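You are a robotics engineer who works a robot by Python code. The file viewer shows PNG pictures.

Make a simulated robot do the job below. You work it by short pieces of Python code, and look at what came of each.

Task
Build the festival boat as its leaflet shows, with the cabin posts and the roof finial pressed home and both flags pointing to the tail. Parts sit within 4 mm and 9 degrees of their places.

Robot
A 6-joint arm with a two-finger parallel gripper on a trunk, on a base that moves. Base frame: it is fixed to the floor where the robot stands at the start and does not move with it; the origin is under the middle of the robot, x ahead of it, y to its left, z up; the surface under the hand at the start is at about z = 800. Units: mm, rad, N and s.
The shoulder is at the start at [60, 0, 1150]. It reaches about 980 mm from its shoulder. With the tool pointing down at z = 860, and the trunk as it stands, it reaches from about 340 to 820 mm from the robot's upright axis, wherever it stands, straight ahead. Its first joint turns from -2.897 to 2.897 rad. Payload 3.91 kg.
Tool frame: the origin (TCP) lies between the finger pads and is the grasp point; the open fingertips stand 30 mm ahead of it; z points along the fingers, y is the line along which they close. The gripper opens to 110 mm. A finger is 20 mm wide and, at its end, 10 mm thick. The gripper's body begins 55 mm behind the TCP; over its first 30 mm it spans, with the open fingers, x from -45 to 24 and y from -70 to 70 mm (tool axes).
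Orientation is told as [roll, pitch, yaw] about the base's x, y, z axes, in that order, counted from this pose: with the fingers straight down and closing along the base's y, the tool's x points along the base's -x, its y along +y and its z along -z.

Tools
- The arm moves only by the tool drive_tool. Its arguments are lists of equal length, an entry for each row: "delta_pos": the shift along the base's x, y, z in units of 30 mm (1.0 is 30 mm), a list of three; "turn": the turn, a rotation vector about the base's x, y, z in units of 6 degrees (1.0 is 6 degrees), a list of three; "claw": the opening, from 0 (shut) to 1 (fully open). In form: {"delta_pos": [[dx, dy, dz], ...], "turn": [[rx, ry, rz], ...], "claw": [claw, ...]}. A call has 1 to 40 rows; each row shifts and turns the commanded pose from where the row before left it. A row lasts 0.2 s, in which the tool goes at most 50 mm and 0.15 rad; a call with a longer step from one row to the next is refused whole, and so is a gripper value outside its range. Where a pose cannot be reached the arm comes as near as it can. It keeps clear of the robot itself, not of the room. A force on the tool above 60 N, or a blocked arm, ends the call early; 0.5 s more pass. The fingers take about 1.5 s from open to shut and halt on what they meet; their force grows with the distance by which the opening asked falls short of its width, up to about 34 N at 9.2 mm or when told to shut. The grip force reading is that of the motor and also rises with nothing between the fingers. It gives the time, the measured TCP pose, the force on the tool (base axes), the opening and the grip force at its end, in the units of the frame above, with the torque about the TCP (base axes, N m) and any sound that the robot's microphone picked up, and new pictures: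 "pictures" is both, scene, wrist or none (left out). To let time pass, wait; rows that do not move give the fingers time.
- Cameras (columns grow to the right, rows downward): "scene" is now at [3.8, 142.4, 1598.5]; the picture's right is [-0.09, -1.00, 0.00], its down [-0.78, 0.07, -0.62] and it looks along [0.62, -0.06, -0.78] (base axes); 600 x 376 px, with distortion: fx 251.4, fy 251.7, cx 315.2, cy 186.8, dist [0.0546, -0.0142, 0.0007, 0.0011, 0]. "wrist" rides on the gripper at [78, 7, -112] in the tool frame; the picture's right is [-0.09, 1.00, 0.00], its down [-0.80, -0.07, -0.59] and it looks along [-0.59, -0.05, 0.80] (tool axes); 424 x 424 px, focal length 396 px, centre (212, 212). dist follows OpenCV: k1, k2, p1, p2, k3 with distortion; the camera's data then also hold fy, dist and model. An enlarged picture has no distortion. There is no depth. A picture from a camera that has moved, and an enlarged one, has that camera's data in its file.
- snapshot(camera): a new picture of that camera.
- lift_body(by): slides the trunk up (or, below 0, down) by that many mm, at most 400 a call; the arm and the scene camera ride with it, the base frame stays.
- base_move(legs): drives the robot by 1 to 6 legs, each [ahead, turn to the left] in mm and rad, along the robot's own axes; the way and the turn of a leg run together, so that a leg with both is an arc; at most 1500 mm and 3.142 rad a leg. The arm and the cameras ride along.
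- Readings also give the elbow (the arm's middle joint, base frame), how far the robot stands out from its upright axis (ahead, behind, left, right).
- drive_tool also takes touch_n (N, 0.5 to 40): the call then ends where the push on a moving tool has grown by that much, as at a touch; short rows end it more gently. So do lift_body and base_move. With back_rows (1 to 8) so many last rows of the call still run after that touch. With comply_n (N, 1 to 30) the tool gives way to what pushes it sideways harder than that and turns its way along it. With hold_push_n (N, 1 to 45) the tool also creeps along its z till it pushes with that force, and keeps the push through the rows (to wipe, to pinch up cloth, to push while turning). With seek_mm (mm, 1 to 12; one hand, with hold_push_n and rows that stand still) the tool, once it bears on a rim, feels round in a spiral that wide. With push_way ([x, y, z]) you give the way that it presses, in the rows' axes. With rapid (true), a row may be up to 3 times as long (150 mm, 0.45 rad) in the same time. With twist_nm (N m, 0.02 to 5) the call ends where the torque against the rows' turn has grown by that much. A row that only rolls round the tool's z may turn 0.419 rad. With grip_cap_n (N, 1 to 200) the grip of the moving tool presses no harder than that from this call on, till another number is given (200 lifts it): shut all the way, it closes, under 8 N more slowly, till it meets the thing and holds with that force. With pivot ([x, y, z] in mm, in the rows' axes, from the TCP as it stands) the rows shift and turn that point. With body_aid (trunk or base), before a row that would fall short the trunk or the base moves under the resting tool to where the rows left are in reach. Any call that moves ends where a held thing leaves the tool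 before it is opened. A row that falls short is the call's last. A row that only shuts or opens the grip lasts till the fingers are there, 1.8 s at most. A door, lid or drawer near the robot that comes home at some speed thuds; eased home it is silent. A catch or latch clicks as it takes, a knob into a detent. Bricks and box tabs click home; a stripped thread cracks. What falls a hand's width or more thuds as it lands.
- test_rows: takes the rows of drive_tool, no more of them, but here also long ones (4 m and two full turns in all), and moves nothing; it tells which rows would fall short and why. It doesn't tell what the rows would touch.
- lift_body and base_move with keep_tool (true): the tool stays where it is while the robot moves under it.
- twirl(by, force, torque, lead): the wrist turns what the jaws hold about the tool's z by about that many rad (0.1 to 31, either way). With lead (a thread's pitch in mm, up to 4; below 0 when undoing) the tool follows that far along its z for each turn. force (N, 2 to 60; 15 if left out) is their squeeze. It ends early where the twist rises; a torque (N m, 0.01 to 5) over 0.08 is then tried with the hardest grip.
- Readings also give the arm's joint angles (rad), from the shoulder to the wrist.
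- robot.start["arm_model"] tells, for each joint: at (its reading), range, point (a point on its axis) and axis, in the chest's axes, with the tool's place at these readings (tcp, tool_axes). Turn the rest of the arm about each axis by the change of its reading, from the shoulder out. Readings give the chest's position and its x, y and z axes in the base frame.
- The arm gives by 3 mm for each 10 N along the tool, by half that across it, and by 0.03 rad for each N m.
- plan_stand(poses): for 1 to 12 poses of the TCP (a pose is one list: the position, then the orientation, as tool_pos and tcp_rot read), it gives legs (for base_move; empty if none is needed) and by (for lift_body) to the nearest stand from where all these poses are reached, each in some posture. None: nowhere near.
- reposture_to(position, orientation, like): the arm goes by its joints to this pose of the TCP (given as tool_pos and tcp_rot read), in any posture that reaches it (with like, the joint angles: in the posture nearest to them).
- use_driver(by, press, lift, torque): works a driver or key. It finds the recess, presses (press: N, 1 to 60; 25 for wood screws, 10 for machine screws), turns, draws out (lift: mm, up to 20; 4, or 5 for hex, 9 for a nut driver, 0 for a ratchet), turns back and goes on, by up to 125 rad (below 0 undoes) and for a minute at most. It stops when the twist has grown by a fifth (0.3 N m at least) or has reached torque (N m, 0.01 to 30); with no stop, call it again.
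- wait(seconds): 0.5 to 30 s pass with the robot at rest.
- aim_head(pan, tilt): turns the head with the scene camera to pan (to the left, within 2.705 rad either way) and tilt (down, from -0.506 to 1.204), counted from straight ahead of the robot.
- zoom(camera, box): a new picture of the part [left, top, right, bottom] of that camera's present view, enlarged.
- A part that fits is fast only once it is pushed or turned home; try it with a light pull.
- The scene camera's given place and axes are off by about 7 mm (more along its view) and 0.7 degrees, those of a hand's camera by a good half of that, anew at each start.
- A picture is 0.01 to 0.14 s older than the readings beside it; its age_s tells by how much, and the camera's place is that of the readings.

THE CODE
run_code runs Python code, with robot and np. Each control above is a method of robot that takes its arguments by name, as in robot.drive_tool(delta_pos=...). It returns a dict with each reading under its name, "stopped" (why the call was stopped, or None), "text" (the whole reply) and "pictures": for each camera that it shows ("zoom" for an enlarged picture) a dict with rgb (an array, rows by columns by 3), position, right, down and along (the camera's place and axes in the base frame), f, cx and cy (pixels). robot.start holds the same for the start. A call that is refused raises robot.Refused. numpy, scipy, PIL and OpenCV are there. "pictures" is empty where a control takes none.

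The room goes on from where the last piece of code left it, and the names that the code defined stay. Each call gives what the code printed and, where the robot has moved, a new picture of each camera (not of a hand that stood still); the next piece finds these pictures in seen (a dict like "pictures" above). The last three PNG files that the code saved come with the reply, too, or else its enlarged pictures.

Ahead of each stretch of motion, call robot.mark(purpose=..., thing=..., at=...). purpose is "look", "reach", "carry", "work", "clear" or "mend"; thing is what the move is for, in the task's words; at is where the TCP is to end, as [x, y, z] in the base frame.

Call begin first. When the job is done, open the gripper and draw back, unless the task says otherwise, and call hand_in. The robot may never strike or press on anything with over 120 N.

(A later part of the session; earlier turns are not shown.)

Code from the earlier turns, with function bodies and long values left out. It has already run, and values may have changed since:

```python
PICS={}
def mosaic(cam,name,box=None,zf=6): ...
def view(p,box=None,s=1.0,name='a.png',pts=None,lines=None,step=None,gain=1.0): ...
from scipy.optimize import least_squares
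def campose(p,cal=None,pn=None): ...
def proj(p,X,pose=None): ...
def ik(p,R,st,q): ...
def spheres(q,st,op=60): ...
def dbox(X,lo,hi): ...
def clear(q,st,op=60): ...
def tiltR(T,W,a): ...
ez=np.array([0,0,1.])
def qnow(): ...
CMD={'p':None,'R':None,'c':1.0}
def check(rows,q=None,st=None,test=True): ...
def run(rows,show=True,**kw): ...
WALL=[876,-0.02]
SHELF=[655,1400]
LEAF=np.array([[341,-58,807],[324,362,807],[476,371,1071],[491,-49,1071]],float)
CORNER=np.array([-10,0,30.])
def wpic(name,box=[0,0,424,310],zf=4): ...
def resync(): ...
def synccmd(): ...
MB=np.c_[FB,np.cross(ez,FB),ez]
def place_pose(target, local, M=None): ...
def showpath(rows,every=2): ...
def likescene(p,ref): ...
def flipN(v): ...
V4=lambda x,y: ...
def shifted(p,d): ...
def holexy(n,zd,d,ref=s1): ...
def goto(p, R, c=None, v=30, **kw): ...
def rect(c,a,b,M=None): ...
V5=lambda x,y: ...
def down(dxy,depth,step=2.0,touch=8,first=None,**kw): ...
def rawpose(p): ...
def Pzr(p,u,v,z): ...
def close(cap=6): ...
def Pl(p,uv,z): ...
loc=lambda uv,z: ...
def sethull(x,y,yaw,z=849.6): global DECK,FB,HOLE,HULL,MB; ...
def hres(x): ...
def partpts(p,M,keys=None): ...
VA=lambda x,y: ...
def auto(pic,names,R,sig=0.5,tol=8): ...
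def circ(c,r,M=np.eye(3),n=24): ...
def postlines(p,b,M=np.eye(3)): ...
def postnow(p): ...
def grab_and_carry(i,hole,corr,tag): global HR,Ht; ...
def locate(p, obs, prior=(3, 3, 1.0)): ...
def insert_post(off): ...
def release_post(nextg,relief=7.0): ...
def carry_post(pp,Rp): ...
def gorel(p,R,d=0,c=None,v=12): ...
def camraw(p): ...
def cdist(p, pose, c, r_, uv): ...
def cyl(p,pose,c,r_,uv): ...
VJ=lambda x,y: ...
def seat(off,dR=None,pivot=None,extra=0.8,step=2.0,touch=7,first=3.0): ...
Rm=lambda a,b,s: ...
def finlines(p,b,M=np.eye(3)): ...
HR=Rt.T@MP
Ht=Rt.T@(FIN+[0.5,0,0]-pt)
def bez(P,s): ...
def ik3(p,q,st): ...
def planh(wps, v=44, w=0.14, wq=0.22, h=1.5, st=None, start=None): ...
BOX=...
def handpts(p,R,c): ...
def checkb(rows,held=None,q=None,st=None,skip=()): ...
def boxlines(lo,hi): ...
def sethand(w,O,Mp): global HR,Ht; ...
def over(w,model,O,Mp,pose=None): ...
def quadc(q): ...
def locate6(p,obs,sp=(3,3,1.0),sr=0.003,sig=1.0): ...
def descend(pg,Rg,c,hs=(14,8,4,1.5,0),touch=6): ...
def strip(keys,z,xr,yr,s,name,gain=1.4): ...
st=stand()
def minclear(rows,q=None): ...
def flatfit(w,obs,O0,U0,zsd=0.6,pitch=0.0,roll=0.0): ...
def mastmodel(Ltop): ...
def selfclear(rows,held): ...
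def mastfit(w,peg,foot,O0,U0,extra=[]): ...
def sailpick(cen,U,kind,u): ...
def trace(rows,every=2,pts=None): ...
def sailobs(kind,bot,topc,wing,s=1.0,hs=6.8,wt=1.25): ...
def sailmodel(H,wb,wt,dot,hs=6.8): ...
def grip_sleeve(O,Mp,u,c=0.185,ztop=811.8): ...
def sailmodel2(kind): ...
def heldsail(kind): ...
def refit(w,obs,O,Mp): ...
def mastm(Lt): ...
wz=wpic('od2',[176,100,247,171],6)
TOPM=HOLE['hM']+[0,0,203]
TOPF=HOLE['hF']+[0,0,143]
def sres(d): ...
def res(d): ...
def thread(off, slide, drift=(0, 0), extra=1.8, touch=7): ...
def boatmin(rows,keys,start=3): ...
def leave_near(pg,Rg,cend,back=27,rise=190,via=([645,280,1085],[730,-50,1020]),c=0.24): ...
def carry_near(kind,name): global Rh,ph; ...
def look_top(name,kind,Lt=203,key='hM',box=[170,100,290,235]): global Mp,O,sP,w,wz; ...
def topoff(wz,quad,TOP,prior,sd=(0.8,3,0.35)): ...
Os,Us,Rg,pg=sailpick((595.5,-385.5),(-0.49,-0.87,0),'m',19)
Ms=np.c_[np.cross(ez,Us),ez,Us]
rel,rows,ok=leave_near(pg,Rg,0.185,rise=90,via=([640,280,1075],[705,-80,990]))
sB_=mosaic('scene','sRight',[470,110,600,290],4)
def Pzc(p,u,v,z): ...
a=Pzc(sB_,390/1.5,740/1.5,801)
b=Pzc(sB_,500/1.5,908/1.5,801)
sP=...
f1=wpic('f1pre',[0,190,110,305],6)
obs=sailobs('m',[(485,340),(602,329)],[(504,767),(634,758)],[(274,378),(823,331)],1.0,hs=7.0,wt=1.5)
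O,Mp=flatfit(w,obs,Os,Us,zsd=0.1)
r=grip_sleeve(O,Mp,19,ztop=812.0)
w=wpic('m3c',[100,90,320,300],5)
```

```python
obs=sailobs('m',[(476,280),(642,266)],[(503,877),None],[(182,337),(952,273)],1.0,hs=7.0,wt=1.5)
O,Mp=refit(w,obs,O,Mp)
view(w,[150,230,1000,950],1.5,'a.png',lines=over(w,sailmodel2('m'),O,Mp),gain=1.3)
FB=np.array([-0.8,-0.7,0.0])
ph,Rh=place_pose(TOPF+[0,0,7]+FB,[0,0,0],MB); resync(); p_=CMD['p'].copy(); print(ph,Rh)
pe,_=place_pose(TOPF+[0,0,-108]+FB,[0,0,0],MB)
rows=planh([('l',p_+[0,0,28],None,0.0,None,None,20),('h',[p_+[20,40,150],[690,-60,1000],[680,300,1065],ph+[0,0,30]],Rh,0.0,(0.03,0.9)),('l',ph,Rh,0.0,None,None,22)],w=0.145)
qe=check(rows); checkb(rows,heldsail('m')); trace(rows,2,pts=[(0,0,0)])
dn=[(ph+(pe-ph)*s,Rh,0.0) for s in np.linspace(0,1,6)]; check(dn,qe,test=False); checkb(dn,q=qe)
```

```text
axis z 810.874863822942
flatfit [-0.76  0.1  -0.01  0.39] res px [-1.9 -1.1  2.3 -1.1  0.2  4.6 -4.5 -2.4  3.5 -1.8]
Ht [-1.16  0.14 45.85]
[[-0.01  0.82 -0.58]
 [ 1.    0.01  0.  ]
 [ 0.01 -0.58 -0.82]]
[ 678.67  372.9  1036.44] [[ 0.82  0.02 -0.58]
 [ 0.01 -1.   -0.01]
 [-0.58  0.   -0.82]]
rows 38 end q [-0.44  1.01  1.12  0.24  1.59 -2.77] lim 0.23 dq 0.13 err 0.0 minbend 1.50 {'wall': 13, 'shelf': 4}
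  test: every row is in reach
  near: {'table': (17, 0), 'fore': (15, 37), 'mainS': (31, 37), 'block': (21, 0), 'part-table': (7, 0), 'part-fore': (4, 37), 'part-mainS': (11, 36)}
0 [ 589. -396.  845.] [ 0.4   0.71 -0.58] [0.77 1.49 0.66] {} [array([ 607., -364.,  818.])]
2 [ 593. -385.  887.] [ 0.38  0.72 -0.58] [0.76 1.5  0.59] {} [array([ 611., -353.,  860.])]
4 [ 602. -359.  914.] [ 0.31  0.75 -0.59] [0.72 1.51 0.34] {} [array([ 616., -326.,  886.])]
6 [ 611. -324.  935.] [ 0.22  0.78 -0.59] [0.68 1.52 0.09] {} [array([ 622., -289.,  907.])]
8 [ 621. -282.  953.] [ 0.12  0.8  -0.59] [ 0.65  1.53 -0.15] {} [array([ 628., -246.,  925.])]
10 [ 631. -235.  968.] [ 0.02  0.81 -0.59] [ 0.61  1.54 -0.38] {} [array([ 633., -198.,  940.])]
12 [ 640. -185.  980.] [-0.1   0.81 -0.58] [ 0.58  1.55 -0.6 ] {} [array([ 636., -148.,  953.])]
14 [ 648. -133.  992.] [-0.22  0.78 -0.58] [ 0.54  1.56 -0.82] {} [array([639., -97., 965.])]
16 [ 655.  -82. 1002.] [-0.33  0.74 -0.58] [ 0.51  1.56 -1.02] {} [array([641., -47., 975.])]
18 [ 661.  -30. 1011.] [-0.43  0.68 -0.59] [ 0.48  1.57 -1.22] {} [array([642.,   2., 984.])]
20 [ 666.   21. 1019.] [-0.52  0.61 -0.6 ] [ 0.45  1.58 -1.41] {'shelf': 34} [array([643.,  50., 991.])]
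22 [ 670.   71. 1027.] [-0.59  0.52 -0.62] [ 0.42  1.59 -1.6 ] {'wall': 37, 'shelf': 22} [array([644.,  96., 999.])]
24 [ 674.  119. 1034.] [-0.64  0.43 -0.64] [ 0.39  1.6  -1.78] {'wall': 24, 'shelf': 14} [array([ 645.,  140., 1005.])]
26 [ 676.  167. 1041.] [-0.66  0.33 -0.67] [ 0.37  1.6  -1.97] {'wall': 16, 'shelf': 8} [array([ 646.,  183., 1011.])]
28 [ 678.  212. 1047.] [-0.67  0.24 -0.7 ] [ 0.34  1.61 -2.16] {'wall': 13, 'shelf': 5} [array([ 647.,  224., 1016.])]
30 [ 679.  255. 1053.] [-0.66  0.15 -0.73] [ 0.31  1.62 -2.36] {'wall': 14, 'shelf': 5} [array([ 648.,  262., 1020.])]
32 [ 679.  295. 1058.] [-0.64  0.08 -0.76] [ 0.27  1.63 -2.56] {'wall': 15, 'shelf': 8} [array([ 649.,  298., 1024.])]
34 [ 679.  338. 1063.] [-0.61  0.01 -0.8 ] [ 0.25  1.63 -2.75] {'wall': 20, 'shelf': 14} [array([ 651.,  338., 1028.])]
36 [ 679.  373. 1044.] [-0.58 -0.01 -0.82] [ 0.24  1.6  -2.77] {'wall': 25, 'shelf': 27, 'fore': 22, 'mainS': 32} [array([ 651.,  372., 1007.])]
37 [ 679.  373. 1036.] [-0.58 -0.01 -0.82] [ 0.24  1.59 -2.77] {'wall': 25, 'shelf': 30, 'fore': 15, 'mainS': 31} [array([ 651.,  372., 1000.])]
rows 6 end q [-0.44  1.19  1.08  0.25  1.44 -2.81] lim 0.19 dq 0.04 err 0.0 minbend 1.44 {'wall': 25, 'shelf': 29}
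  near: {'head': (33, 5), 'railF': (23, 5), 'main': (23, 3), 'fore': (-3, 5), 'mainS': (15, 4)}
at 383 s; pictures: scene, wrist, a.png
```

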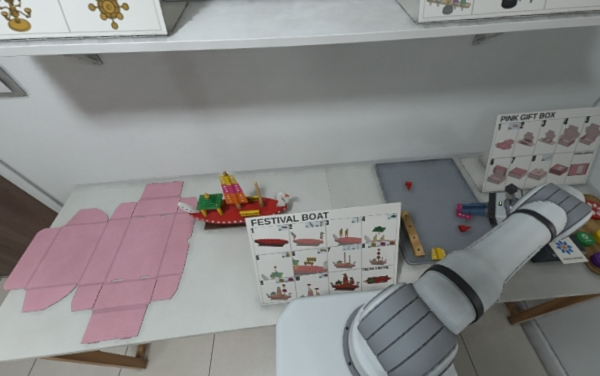

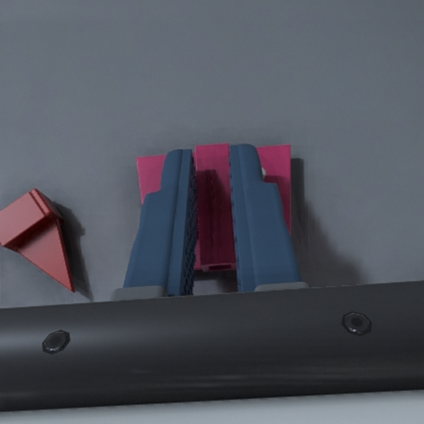

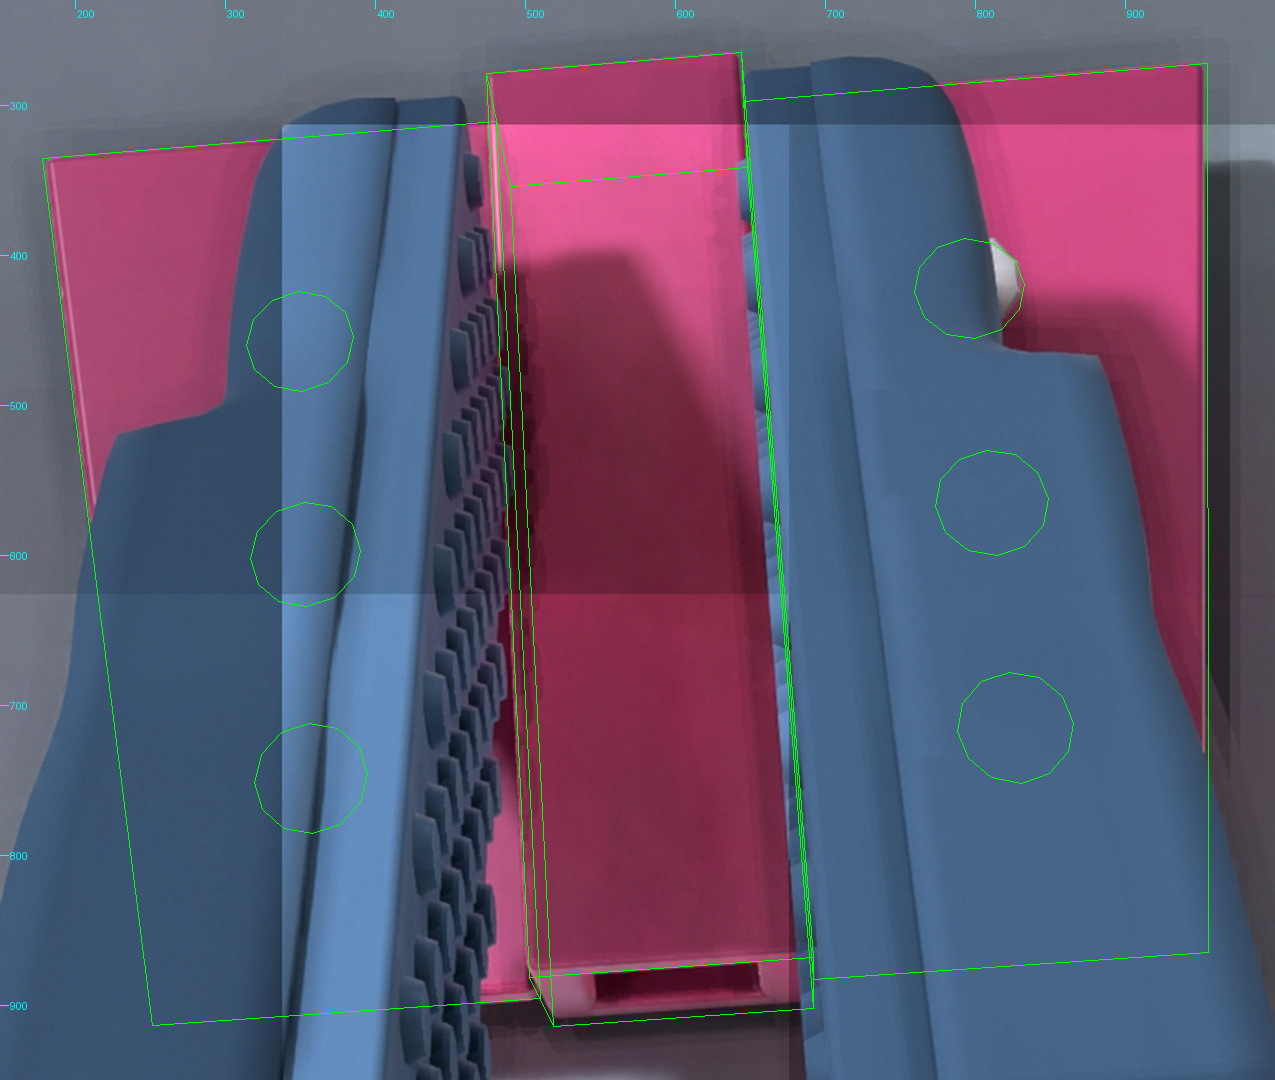

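```python
def partmin(rows,held,keys):
    m=999
    for p,R,c in rows:
        X=p+(Ht+np.array(held,float)@HR.T)@R.T; m=min([m]+[dbox(X,*BOX[k]).min() for k in keys if k in BOX])
    return m
for c2,c3,c4 in [([640,-60,980],[620,280,1040],[-8,-6,22]),([630,-60,960],[610,250,1020],[-8,-10,22]),([640,-60,960],[630,300,1030],[-6,-4,22]),([620,-60,980],[600,300,1040],[-10,-5,22])]:
    rows=planh([('l',p_+[0,0,28],None,0.0,None,None,20),('h',[p_+[10,40,140],c2,c3,ph+[c4[0]*3,c4[1]*3,28],ph+[0,0,12]],Rh,0.0,(0.03,0.88)),('l',ph,Rh,0.0,None,None,16)],w=0.145)
    print(len(rows),{k:int(v) for k,v in minclear(rows).items()},partmin(rows,heldsail('m'),['fore']),partmin(rows,heldsail('m'),['mainS','main','head']),boatmin(rows,['mainS','main','head']))
trace(rows,2,pts=[(0,0,0)])
```

```text
38 {'leaf': 111, 'wall': 25, 'shelf': 14, 'leaf2': 86} 4.599999999999795 11.766047759570995 31.406880162851863
37 {'leaf': 108, 'wall': 25, 'shelf': 17, 'leaf2': 86} 4.599999999999795 11.766047759570995 31.406880162851863
37 {'leaf': 113, 'wall': 25, 'shelf': 16, 'leaf2': 86} 4.599999999999795 11.766047759570995 31.406880162851863
38 {'leaf': 99, 'wall': 25, 'shelf': 17, 'leaf2': 86} 4.599999999999795 11.766047759570995 31.406880162851863
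0 [ 589. -396.  845.] [ 0.4   0.71 -0.58] [0.77 1.49 0.66] {} [array([ 607., -364.,  818.])]
2 [ 591. -383.  887.] [ 0.38  0.73 -0.57] [0.76 1.5  0.6 ] {} [array([ 608., -350.,  860.])]
4 [ 595. -347.  916.] [ 0.3   0.76 -0.57] [0.72 1.51 0.35] {} [array([ 609., -312.,  889.])]
6 [ 599. -298.  937.] [ 0.2   0.81 -0.56] [0.68 1.52 0.1 ] {} [array([ 608., -261.,  911.])]
8 [ 602. -241.  954.] [ 0.08  0.84 -0.54] [ 0.65  1.52 -0.14] {} [array([ 606., -203.,  928.])]
10 [ 605. -181.  967.] [-0.06  0.85 -0.52] [ 0.61  1.53 -0.36] {} [array([ 603., -142.,  943.])]
12 [ 607. -121.  979.] [-0.19  0.84 -0.5 ] [ 0.58  1.54 -0.57] {} [array([599., -83., 955.])]
14 [610. -63. 989.] [-0.33  0.81 -0.49] [ 0.55  1.54 -0.76] {} [array([596., -26., 966.])]
16 [612.  -8. 997.] [-0.45  0.74 -0.49] [ 0.52  1.55 -0.95] {} [array([592.,  26., 975.])]
18 [ 614.   44. 1006.] [-0.56  0.66 -0.5 ] [ 0.5   1.55 -1.13] {} [array([590.,  75., 983.])]
20 [ 617.   94. 1013.] [-0.64  0.56 -0.52] [ 0.47  1.56 -1.3 ] {'shelf': 37} [array([588., 120., 989.])]
22 [ 620.  140. 1020.] [-0.7   0.46 -0.55] [ 0.44  1.57 -1.48] {'shelf': 28} [array([588., 162., 995.])]
24 [ 624.  184. 1027.] [-0.73  0.36 -0.59] [ 0.42  1.57 -1.65] {'shelf': 21} [array([ 590.,  202., 1001.])]
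26 [ 628.  225. 1034.] [-0.73  0.26 -0.63] [ 0.39  1.58 -1.84] {'shelf': 18} [array([ 594.,  238., 1006.])]
28 [ 633.  263. 1040.] [-0.72  0.18 -0.67] [ 0.36  1.58 -2.03] {'shelf': 17} [array([ 599.,  272., 1010.])]
30 [ 639.  296. 1045.] [-0.7   0.11 -0.71] [ 0.33  1.59 -2.23] {'wall': 44, 'shelf': 18} [array([ 607.,  302., 1013.])]
32 [ 647.  324. 1049.] [-0.67  0.05 -0.74] [ 0.29  1.6  -2.44] {'wall': 41, 'shelf': 20} [array([ 615.,  327., 1016.])]
34 [ 656.  347. 1052.] [-0.63 -0.   -0.78] [ 0.26  1.6  -2.67] {'wall': 38, 'shelf': 22, 'fore': 32} [array([ 626.,  346., 1017.])]
36 [ 678.  372. 1042.] [-0.58 -0.01 -0.82] [ 0.24  1.59 -2.77] {'wall': 26, 'shelf': 28, 'fore': 19, 'mainS': 32} [array([ 650.,  372., 1005.])]
37 [ 679.  373. 1036.] [-0.58 -0.01 -0.82] [ 0.24  1.59 -2.77] {'wall': 25, 'shelf': 30, 'fore': 15, 'mainS': 31} [array([ 651.,  372., 1000.])]
at 383 s; pictures: none, as the robot has not moved
```

```python
print(SHELF,WALL,LEAF)
q=qnow()
for i,(p,R,c) in enumerate(rows):
    q=ik(p,R,st,q)[0]
    if i in (22,26,28,32,37):
        S=spheres(q,st,0); d=dbox(S[:,:3],[SHELF[0],-700,SHELF[1]],[1000,1300,SHELF[1]+40])-S[:,3]; j=np.argsort(d)[:3]; print(i,j,S[j].round().tolist(),d[j].round())
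print(S.round())
```

```text
[655, 1400] [876, -0.02] [[ 341.  -58.  807.]
 [ 324.  362.  807.]
 [ 476.  371. 1071.]
 [ 491.  -49. 1071.]]
22 [ 9 17 10] [[610.0, 53.0, 1334.0, 52.0], [559.0, 55.0, 1369.0, 62.0], [632.0, 52.0, 1305.0, 51.0]] [28. 39. 47.]
26 [ 9 10 17] [[609.0, 144.0, 1346.0, 52.0], [634.0, 148.0, 1320.0, 51.0], [556.0, 135.0, 1377.0, 62.0]] [18. 32. 40.]
28 [ 9 10 17] [[606.0, 182.0, 1351.0, 52.0], [631.0, 188.0, 1326.0, 51.0], [552.0, 168.0, 1378.0, 62.0]] [18. 27. 44.]
32 [ 9 10 11] [[598.0, 241.0, 1355.0, 52.0], [625.0, 252.0, 1333.0, 51.0], [651.0, 262.0, 1311.0, 49.0]] [21. 23. 40.]
37 [ 9 10 11] [[604.0, 281.0, 1336.0, 52.0], [631.0, 295.0, 1317.0, 51.0], [659.0, 308.0, 1298.0, 49.0]] [30. 36. 53.]
[[ 173.   72. 1184.   62.]
 [ 219.   94. 1210.   62.]
 [ 265.  117. 1236.   62.]
 [ 311.  139. 1262.   62.]
 [ 357.  161. 1288.   62.]
 [ 403.  184. 1314.   62.]
 [ 449.  206. 1340.   62.]
 [ 495.  229. 1366.   62.]
 [ 495.  229. 1366.   75.]
 [ 604.  281. 1336.   52.]
 [ 631.  295. 1317.   51.]
 [ 659.  308. 1298.   49.]
 [ 686.  322. 1279.   48.]
 [ 714.  335. 1261.   46.]
 [ 741.  348. 1242.   45.]
 [ 769.  362. 1223.   43.]
 [ 797.  375. 1204.   42.]
 [ 550.  255. 1351.   62.]
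 [ 801.  361. 1201.   42.]
 [ 792.  389. 1207.   42.]
 [ 776.  375. 1175.   38.]
 [ 756.  374. 1147.   38.]
 [ 693.  428. 1111.   19.]
 [ 708.  429. 1131.   19.]
 [ 694.  393. 1111.   19.]
 [ 708.  394. 1131.   19.]
 [ 695.  353. 1111.   19.]
 [ 709.  354. 1131.   19.]
 [ 695.  318. 1111.   19.]
 [ 710.  319. 1132.   19.]
 [ 725.  429. 1088.   19.]
 [ 740.  429. 1109.   19.]
 [ 726.  394. 1088.   19.]
 [ 740.  394. 1109.   19.]
 [ 727.  354. 1089.   19.]
 [ 741.  354. 1109.   19.]
 [ 727.  319. 1089.   19.]
 [ 742.  319. 1109.   19.]
 [ 816.  368. 1086.   24.]
 [ 702.  381. 1069.   13.]
 [ 687.  381. 1049.   13.]
 [ 702.  365. 1069.   13.]
 [ 687.  365. 1049.   13.]]
at 383 s; pictures: none, as the robot has not moved
```

```python
for c2,c3,c4,s1 in [([640,-60,940],[630,200,965],[-25,-70,10],0.85),([630,-60,930],[610,220,960],[-30,-65,12],0.85),([630,-60,930],[610,220,960],[-30,-65,12],0.78),([630,-60,940],[600,240,980],[-30,-60,10],0.8)]:
    rows=planh([('l',p_+[0,0,28],None,0.0,None,None,20),('h',[p_+[10,40,120],c2,c3,ph+c4,ph+[-4,-14,7],ph+[0,0,3]],Rh,0.0,(0.03,s1)),('l',ph,Rh,0.0,None,None,8)],w=0.145)
    print(len(rows),{k:int(v) for k,v in minclear(rows).items()},partmin(rows,heldsail('m'),['fore']),partmin(rows,heldsail('m'),['mainS','main','head']),boatmin(rows,['mainS','main','head']))
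trace(rows,2,pts=[(0,0,0)])
print(st)
for a in (55,60,65):
    Rf=tiltR(MB[:,1],ez,a); pf=TOPM+[0,0,7+12]+MB[:,1]*1.8-Rf@CORNER
    for dz in (0,-50,-100):
        st2=np.array(st,float).copy() if not isinstance(st,dict) else None
        st2[-1]+=dz
        q,e_=ik(pf,Rf,st2,qe); print(a,dz,pf.round(),q.round(2),round(e_,1),{k:int(v) for k,v in clear(q,st2,13).items()})
```

```text
37 {'leaf': 113, 'wall': 25, 'shelf': 22, 'leaf2': 86} 3.890683521978277 11.766047759570995 31.406880162851863
37 {'leaf': 106, 'wall': 25, 'shelf': 23, 'leaf2': 86} 4.599999999999795 11.766047759570995 31.406880162851863
37 {'leaf': 112, 'wall': 25, 'shelf': 24, 'leaf2': 86} 4.599999999999795 11.766047759570995 31.406880162851863
37 {'leaf': 104, 'wall': 25, 'shelf': 23, 'leaf2': 86} 4.599999999999795 11.766047759570995 31.406880162851863
0 [ 589. -396.  845.] [ 0.4   0.71 -0.58] [0.77 1.49 0.66] {} [array([ 607., -364.,  818.])]
2 [ 592. -379.  886.] [ 0.37  0.73 -0.57] [0.76 1.5  0.6 ] {} [array([ 609., -346.,  859.])]
4 [ 597. -336.  909.] [ 0.28  0.78 -0.56] [0.72 1.51 0.34] {} [array([ 610., -301.,  882.])]
6 [ 602. -280.  924.] [ 0.17  0.82 -0.54] [0.68 1.51 0.09] {} [array([ 610., -243.,  898.])]
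8 [ 606. -219.  935.] [ 0.03  0.85 -0.52] [ 0.65  1.52 -0.15] {} [array([ 608., -180.,  911.])]
10 [ 609. -157.  945.] [-0.11  0.86 -0.49] [ 0.61  1.53 -0.37] {} [array([ 605., -117.,  922.])]
12 [612. -96. 953.] [-0.25  0.84 -0.48] [ 0.58  1.53 -0.57] {} [array([602., -58., 931.])]
14 [615. -39. 961.] [-0.39  0.79 -0.47] [ 0.55  1.54 -0.77] {} [array([599.,  -3., 939.])]
16 [618.  14. 969.] [-0.5   0.72 -0.48] [ 0.52  1.54 -0.96] {} [array([596.,  48., 947.])]
18 [621.  64. 977.] [-0.6   0.63 -0.49] [ 0.49  1.55 -1.15] {} [array([594.,  94., 954.])]
20 [624. 110. 985.] [-0.67  0.53 -0.52] [ 0.46  1.55 -1.33] {'shelf': 41} [array([594., 136., 961.])]
22 [628. 154. 993.] [-0.71  0.43 -0.55] [ 0.44  1.56 -1.52] {'shelf': 36} [array([596., 174., 968.])]
24 [ 633.  193. 1001.] [-0.74  0.33 -0.59] [ 0.41  1.56 -1.71] {'wall': 44, 'shelf': 34} [array([599., 210., 975.])]
26 [ 638.  230. 1010.] [-0.74  0.24 -0.63] [ 0.38  1.57 -1.91] {'wall': 39, 'shelf': 30} [array([604., 242., 981.])]
28 [ 643.  262. 1018.] [-0.72  0.17 -0.67] [ 0.35  1.57 -2.11] {'wall': 37, 'shelf': 26} [array([610., 271., 988.])]
30 [ 649.  291. 1025.] [-0.7   0.1  -0.71] [ 0.31  1.58 -2.33] {'wall': 34, 'shelf': 24} [array([617., 296., 993.])]
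32 [ 656.  315. 1031.] [-0.67  0.04 -0.75] [ 0.28  1.59 -2.55] {'wall': 32, 'shelf': 24, 'fore': 44} [array([625., 317., 998.])]
34 [ 666.  343. 1038.] [-0.62 -0.01 -0.79] [ 0.25  1.59 -2.75] {'wall': 30, 'shelf': 25, 'fore': 22} [array([ 637.,  343., 1002.])]
36 [ 679.  373. 1036.] [-0.58 -0.01 -0.82] [ 0.24  1.59 -2.77] {'wall': 25, 'shelf': 30, 'fore': 15, 'mainS': 31} [array([ 651.,  372., 1000.])]
(112.9, 70.9, np.float64(0.017200023814897505), 1184.1)
55 0 [ 679.  456. 1090.] [-0.54  1.08  0.82  0.31  1.78 -2.62] 0.0 {'leaf': 177, 'wall': 22, 'shelf': 29, 'leaf2': 792}
55 -50 [ 679.  456. 1090.] [-0.54  1.04  0.76  0.32  1.87 -2.58] 0.0 {'leaf': 142, 'wall': 22, 'shelf': 49, 'leaf2': 776}
55 -100 [ 679.  456. 1090.] [-0.54  1.02  0.66  0.33  1.98 -2.54] 0.0 {'leaf': 103, 'wall': 21, 'shelf': 73, 'leaf2': 760}
60 0 [ 677.  456. 1093.] [-0.55  1.01  0.92  0.27  1.66 -2.62] 0.0 {'leaf': 193, 'wall': 33, 'shelf': 19, 'leaf2': 794}
60 -50 [ 677.  456. 1093.] [-0.55  0.97  0.86  0.27  1.76 -2.59] 0.0 {'leaf': 161, 'wall': 33, 'shelf': 37, 'leaf2': 777}
60 -100 [ 677.  456. 1093.] [-0.55  0.95  0.77  0.28  1.87 -2.56] 0.0 {'leaf': 124, 'wall': 33, 'shelf': 57, 'leaf2': 760}
65 0 [ 675.  456. 1095.] [-0.56  0.95  1.01  0.23  1.55 -2.62] 0.0 {'leaf': 207, 'wall': 41, 'shelf': 11, 'leaf2': 794}
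65 -50 [ 675.  456. 1095.] [-0.56  0.91  0.96  0.23  1.65 -2.6 ] 0.0 {'leaf': 176, 'wall': 41, 'shelf': 28, 'leaf2': 777}
65 -100 [ 675.  456. 1095.] [-0.56  0.88  0.87  0.23  1.76 -2.57] 0.0 {'leaf': 143, 'wall': 41, 'shelf': 46, 'leaf2': 760}
at 383 s; pictures: none, as the robot has not moved
```

```python
def carry_far(held,name,slide,c1=[10,40,120],c2=[630,-60,930],c3=[610,220,960],lift=[0,0,28],s=(0.03,0.8),go=True):
    global rows
    p_=CMD['p'].copy()
    rows=planh([('l',p_+lift,None,0.0,None,None,20),('h',[p_+c1,c2,c3,ph+[-32,-80,8],ph+[-10,-30,6]],Rh,0.0,s),('b',[ph+[-2,-6,5],ph],Rh,0.0,None,None,16)],w=0.145)
    check(rows); checkb(rows,held); mc=minclear(rows); print(mc,partmin(rows,held,['fore','foreS']),boatmin(rows,['mainS','main','head']))
    if go:
        assert min(mc.values())>21
        robot.mark(purpose='carry',thing=name,at=[float(x) for x in ph-[0,0,slide+7]])
        return run(rows)
carry_far(heldsail('m'),'magenta sail for the fore mast',108,s=(0.03,0.9),go=False); trace(rows,2,pts=[(0,0,0)])
```

```text
rows 39 end q [-0.44  1.01  1.12  0.24  1.59 -2.77] lim 0.19 dq 0.13 err 0.0 minbend 1.50 {'wall': 25, 'shelf': 21}
  test: every row is in reach
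  near: {'table': (17, 0), 'fore': (15, 38), 'mainS': (31, 38), 'block': (20, 0), 'part-head': (35, 27), 'part-table': (7, 0), 'part-fore': (4, 38), 'part-mainS': (11, 38)}
{'leaf': np.float64(114.54594965399903), 'wall': np.float64(25.53326812767955), 'shelf': np.float64(21.070068243711916), 'leaf2': np.float64(86.38363813766368)} 4.599999999999795 31.406880162851863
0 [ 589. -396.  845.] [ 0.4   0.71 -0.58] [0.77 1.49 0.66] {} [array([ 607., -364.,  818.])]
2 [ 592. -382.  884.] [ 0.38  0.73 -0.57] [0.76 1.5  0.59] {} [array([ 609., -349.,  857.])]
4 [ 596. -345.  905.] [ 0.29  0.77 -0.57] [0.72 1.5  0.34] {} [array([ 610., -310.,  878.])]
6 [ 601. -296.  919.] [ 0.19  0.81 -0.56] [0.68 1.51 0.08] {} [array([ 610., -260.,  892.])]
8 [ 605. -241.  928.] [ 0.07  0.84 -0.54] [ 0.64  1.51 -0.15] {} [array([ 609., -203.,  903.])]
10 [ 609. -184.  936.] [-0.06  0.85 -0.52] [ 0.61  1.51 -0.38] {} [array([ 607., -145.,  911.])]
12 [ 613. -127.  943.] [-0.2   0.84 -0.51] [ 0.57  1.51 -0.59] {} [array([605., -89., 919.])]
14 [616. -72. 949.] [-0.33  0.8  -0.5 ] [ 0.54  1.52 -0.8 ] {} [array([601., -35., 926.])]
16 [618. -20. 955.] [-0.45  0.74 -0.5 ] [ 0.51  1.52 -0.99] {} [array([599.,  15., 932.])]
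18 [621.  29. 962.] [-0.55  0.66 -0.51] [ 0.48  1.52 -1.18] {} [array([597.,  60., 939.])]
20 [624.  76. 969.] [-0.63  0.57 -0.53] [ 0.45  1.52 -1.36] {} [array([595., 103., 945.])]
22 [627. 119. 977.] [-0.69  0.47 -0.56] [ 0.42  1.53 -1.55] {'shelf': 40} [array([595., 141., 952.])]
24 [630. 159. 986.] [-0.72  0.37 -0.59] [ 0.39  1.53 -1.74] {'shelf': 36} [array([597., 177., 960.])]
26 [634. 197. 996.] [-0.73  0.28 -0.63] [ 0.36  1.53 -1.93] {'shelf': 35} [array([600., 210., 968.])]
28 [ 638.  230. 1006.] [-0.72  0.19 -0.67] [ 0.33  1.53 -2.12] {'wall': 43, 'shelf': 29} [array([604., 240., 976.])]
30 [ 643.  261. 1016.] [-0.7   0.12 -0.71] [ 0.3   1.54 -2.33] {'wall': 42, 'shelf': 24} [array([610., 267., 984.])]
32 [ 649.  287. 1026.] [-0.67  0.06 -0.74] [ 0.27  1.54 -2.54] {'wall': 41, 'shelf': 22} [array([617., 290., 993.])]
34 [ 656.  311. 1035.] [-0.63  0.   -0.78] [ 0.23  1.54 -2.76] {'wall': 40, 'shelf': 21} [array([ 626.,  311., 1000.])]
36 [ 673.  355. 1041.] [-0.58 -0.01 -0.82] [ 0.23  1.56 -2.8 ] {'wall': 31, 'shelf': 24, 'fore': 18} [array([ 646.,  355., 1004.])]
38 [ 679.  373. 1036.] [-0.58 -0.01 -0.82] [ 0.24  1.59 -2.77] {'wall': 25, 'shelf': 30, 'fore': 15, 'mainS': 31} [array([ 651.,  372., 1000.])]
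at 383 s; pictures: scene, wrist
```

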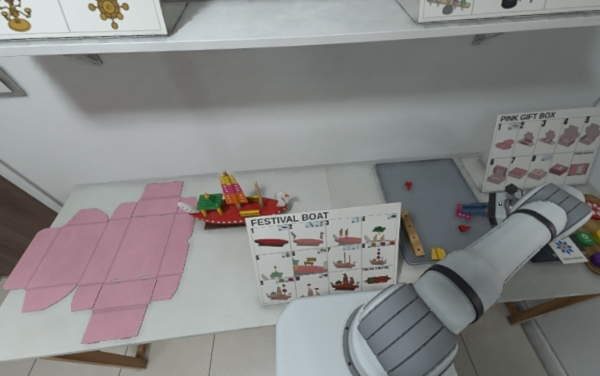

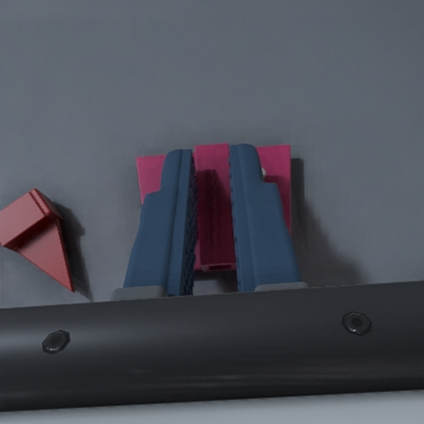

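```python
r=carry_far(heldsail('m'),'magenta sail for the fore mast',108,s=(0.03,0.84))
look_top('m3d','m',Lt=143,key='hF')
```

```text
rows 39 end q [-0.44  1.01  1.12  0.24  1.59 -2.77] lim 0.19 dq 0.13 err 0.0 minbend 1.50 {'wall': 25, 'shelf': 21}
  test: every row is in reach
  near: {'table': (17, 0), 'fore': (15, 38), 'mainS': (31, 38), 'block': (20, 0), 'part-head': (38, 28), 'part-table': (7, 0), 'part-fore': (4, 38), 'part-mainS': (11, 38)}
{'leaf': np.float64(122.87979982065724), 'wall': np.float64(25.533268822800096), 'shelf': np.float64(21.53588353304893), 'leaf2': np.float64(86.41390886322493)} 4.599999999999795 31.406880162851863
t=391.1 stop: None | p [ 678.5  374.  1035.7] rpy [0.006, -0.612, -3.138] F [-0.3, 0.1, -1.8] M [0.02, 0.02, -0.01] open 12.8 gf 30.7
    joints allow a turn about the tool's z of: [5.76, -0.175]
   err p [-0.17  1.1  -0.74] rot mrad [-2.93 -1.03 -9.75] q [-0.44  1.01  1.12  0.24  1.58 -2.76]
[651.05 373.11 998.98] [-4.28 -1.65 -8.44]
at 391 s; pictures: scene, wrist, a.png, b.png, c.png
```

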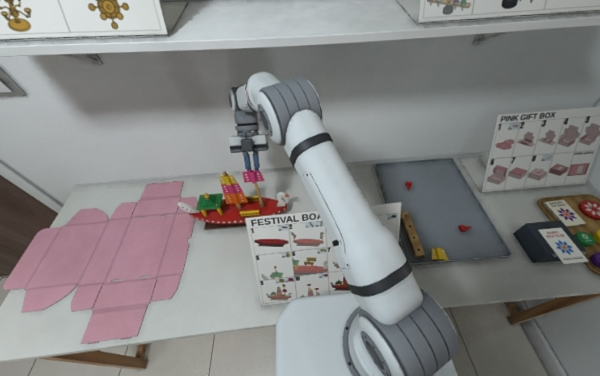

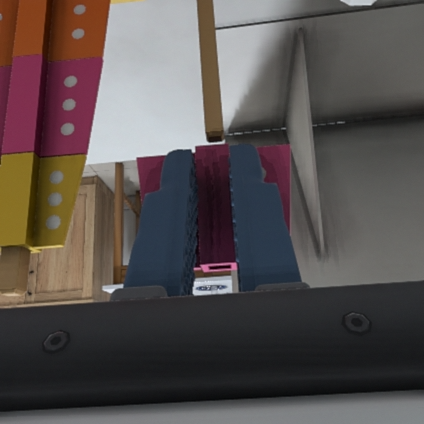

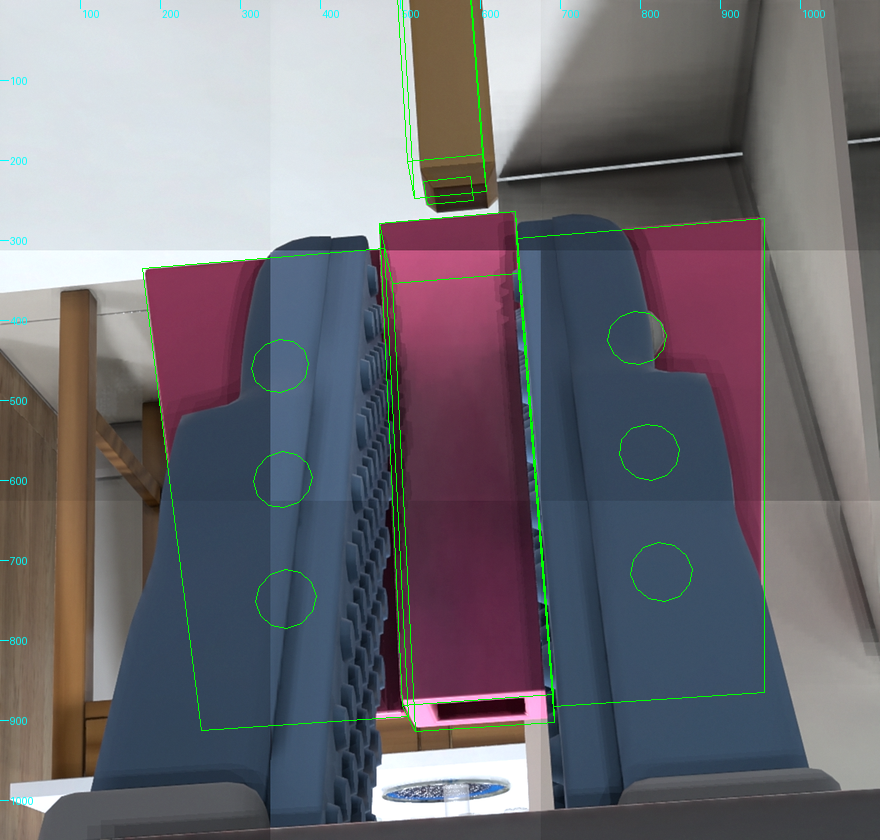

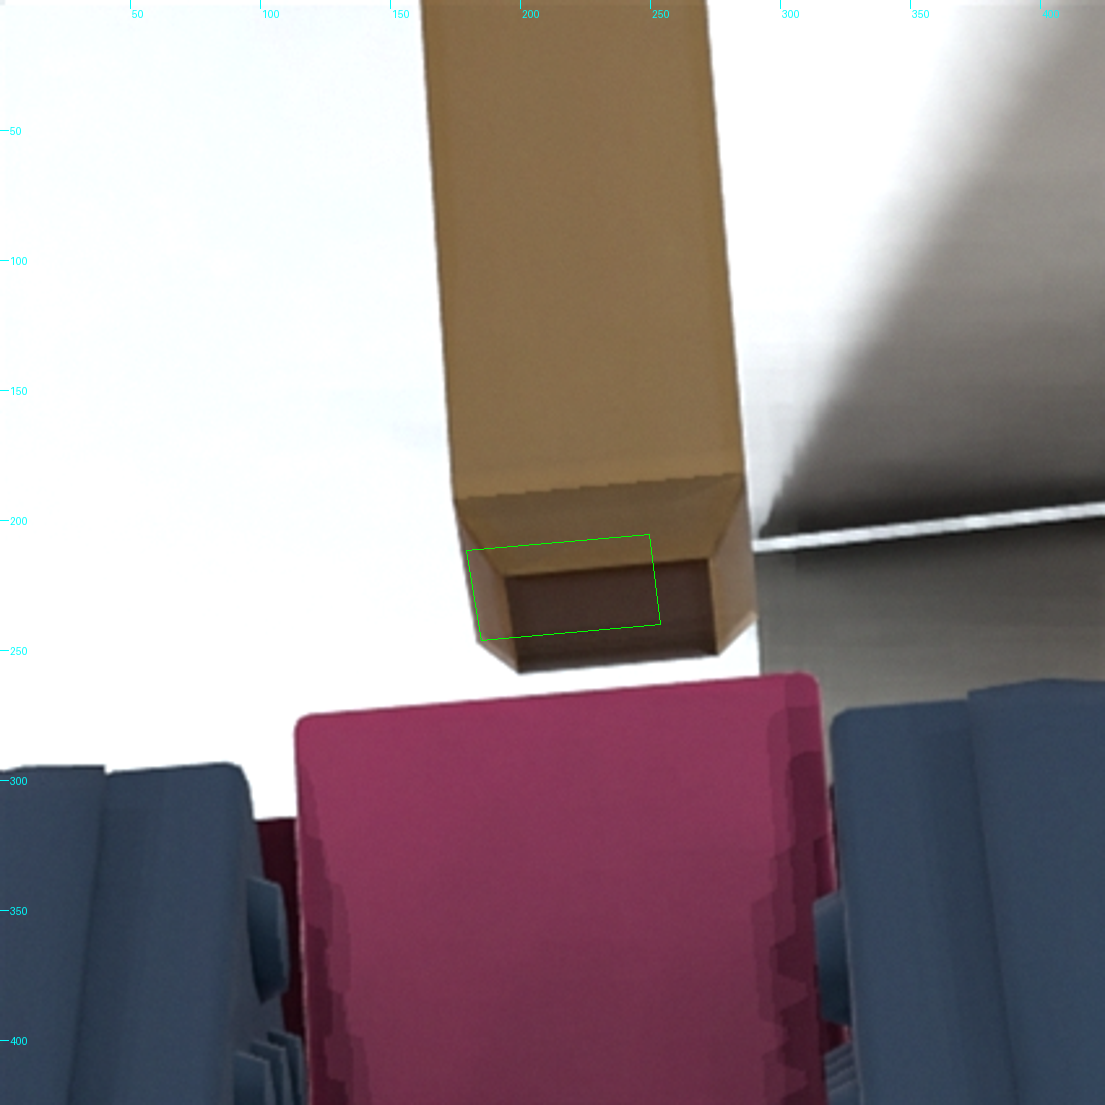

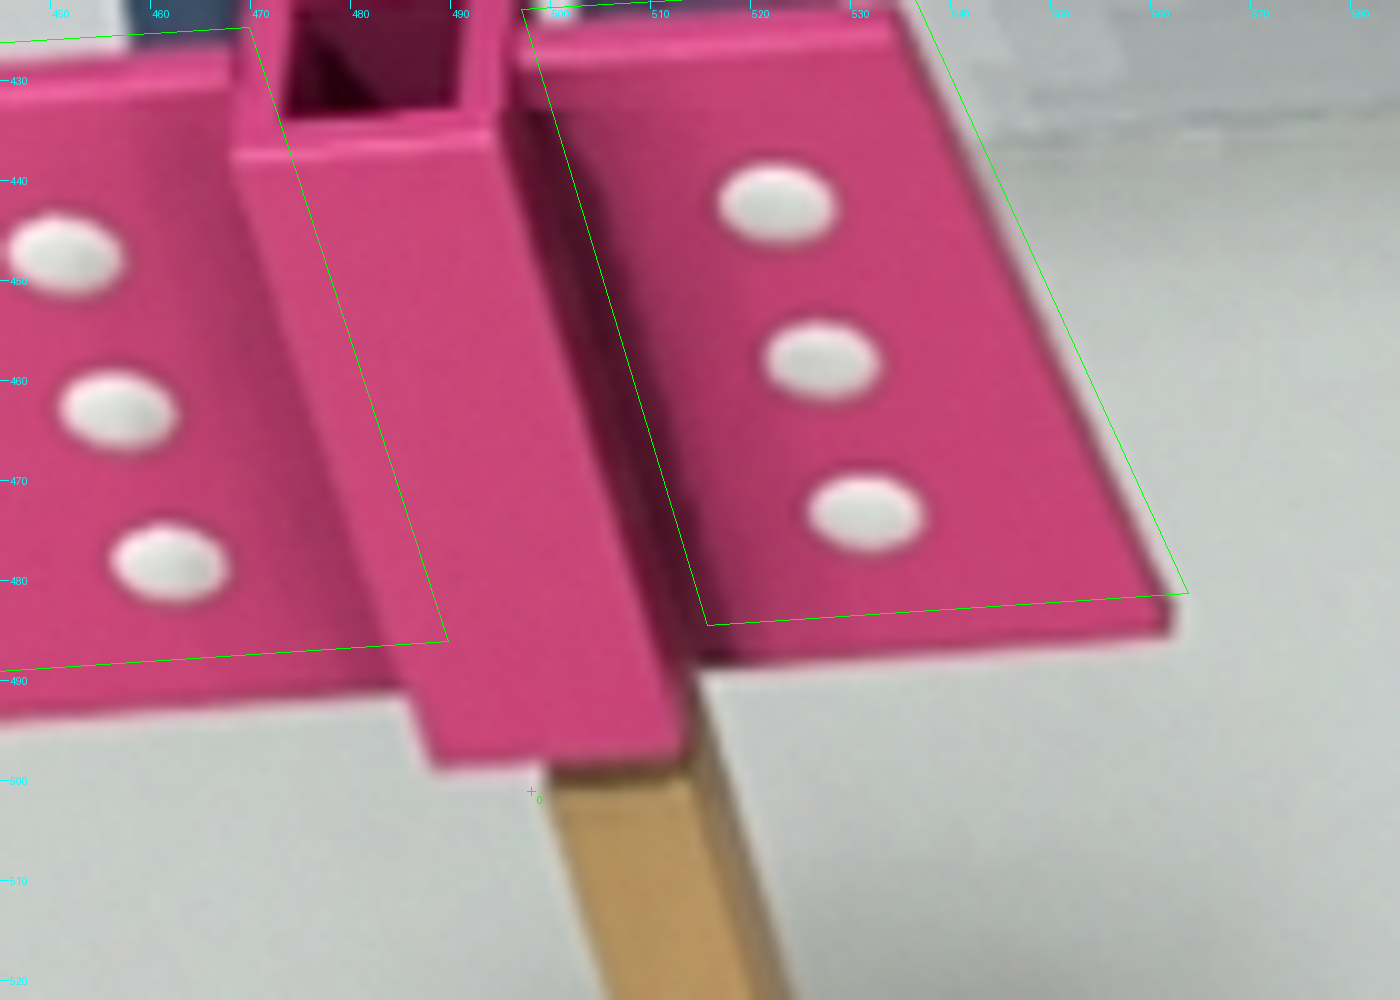

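```python
quad=[(504,577),(709,558),(718,654),(518,673)]
e=topoff(wz,quad,TOPF,np.array([0.9,0.85,-0.2]))
def topoff2(wz,quad,TOP,sP,slv,mst,prior,sd=(1.5,3,0.8),hs=7.0):
    # joint fit: wrist quad + scene (sleeve's near bottom edge corners, mast's near top edge corners)
    uv=quadc(np.array(quad)/2.6); o,R=rawpose(wz); O,Mp=postnow(wz); ps=campose(sP)
    Sl=O+np.array([[-hs,-hs,0],[hs,-hs,0]])@Mp.T; Ms_=TOP+np.array([[-4,-4,-1.5],[4,-4,-1.5]])@MB.T
    def res(d):
        a=proj(sP,Sl+d,ps).mean(0)-proj(sP,Ms_,ps).mean(0)
        return np.r_[(proj(wz,TOP,(o+d,R))[0]-uv)/2,(a-(np.mean(slv,0)-np.mean(mst,0)))/0.5,(d-prior)/np.array(sd)]
    s=least_squares(res,np.zeros(3)); e=O+s.x-TOP; print('shift',s.x,'res',s.fun.round(1),'part minus top',e); return e
e2=topoff2(wz,quad,TOPF,sP,[(488.3,499.2),(513.5,497.7)],[(499.9,501.0),(514,500)],np.array([0.9,0.85,-0.2]))
```

```text
shift [ 1.21  1.24 -0.31] part minus top [0.11 1.42 6.08]
shift [ 0.08  1.29 -0.93] res [ 0.2 -0.2  0.4 -0.2 -0.5  0.1 -0.9] part minus top [-1.02  1.47  5.46]
at 391 s; pictures: none, as the robot has not moved
```

```python
e=np.array([-0.85,1.4,5.6])
r=thread(-e,108,drift=(0,0))
print(postnow({'state':r}))
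w=wpic('m3e',[60,20,380,320],4)
view(w,None,0.8,'a.png',lines=over(w,sailmodel2('m'),*postnow(w)),gain=1.2)
sP=mosaic('scene','sm3e',[200,140,300,225]); likescene(sP,PICS['sD'])
view(sP,None,2,'c.png',gain=1.3)
```

```text
t=396.9 stop: None | p [680.1 372.2 922. ] rpy [0.006, -0.613, -3.136] F [-0.3, -0.3, 3.9] M [0.01, 0.12, -0.02] open 12.8 gf 31.0
    joints allow a turn about the tool's z of: [5.76, -0.175]
   err p [0.58 0.7  0.96] rot mrad [-2.94 -0.04 -7.75] q [-0.43  1.19  1.07  0.25  1.45 -2.8 ]
   moved [   1.5    -1.19 -113.9 ] wanted -113.6
(array([652.67, 371.78, 885.16]), array([[ 0.,  1.,  0.],
       [-1.,  0.,  0.],
       [ 0., -0.,  1.]]))
at 397 s; pictures: scene, wrist, a.png, c.png
```

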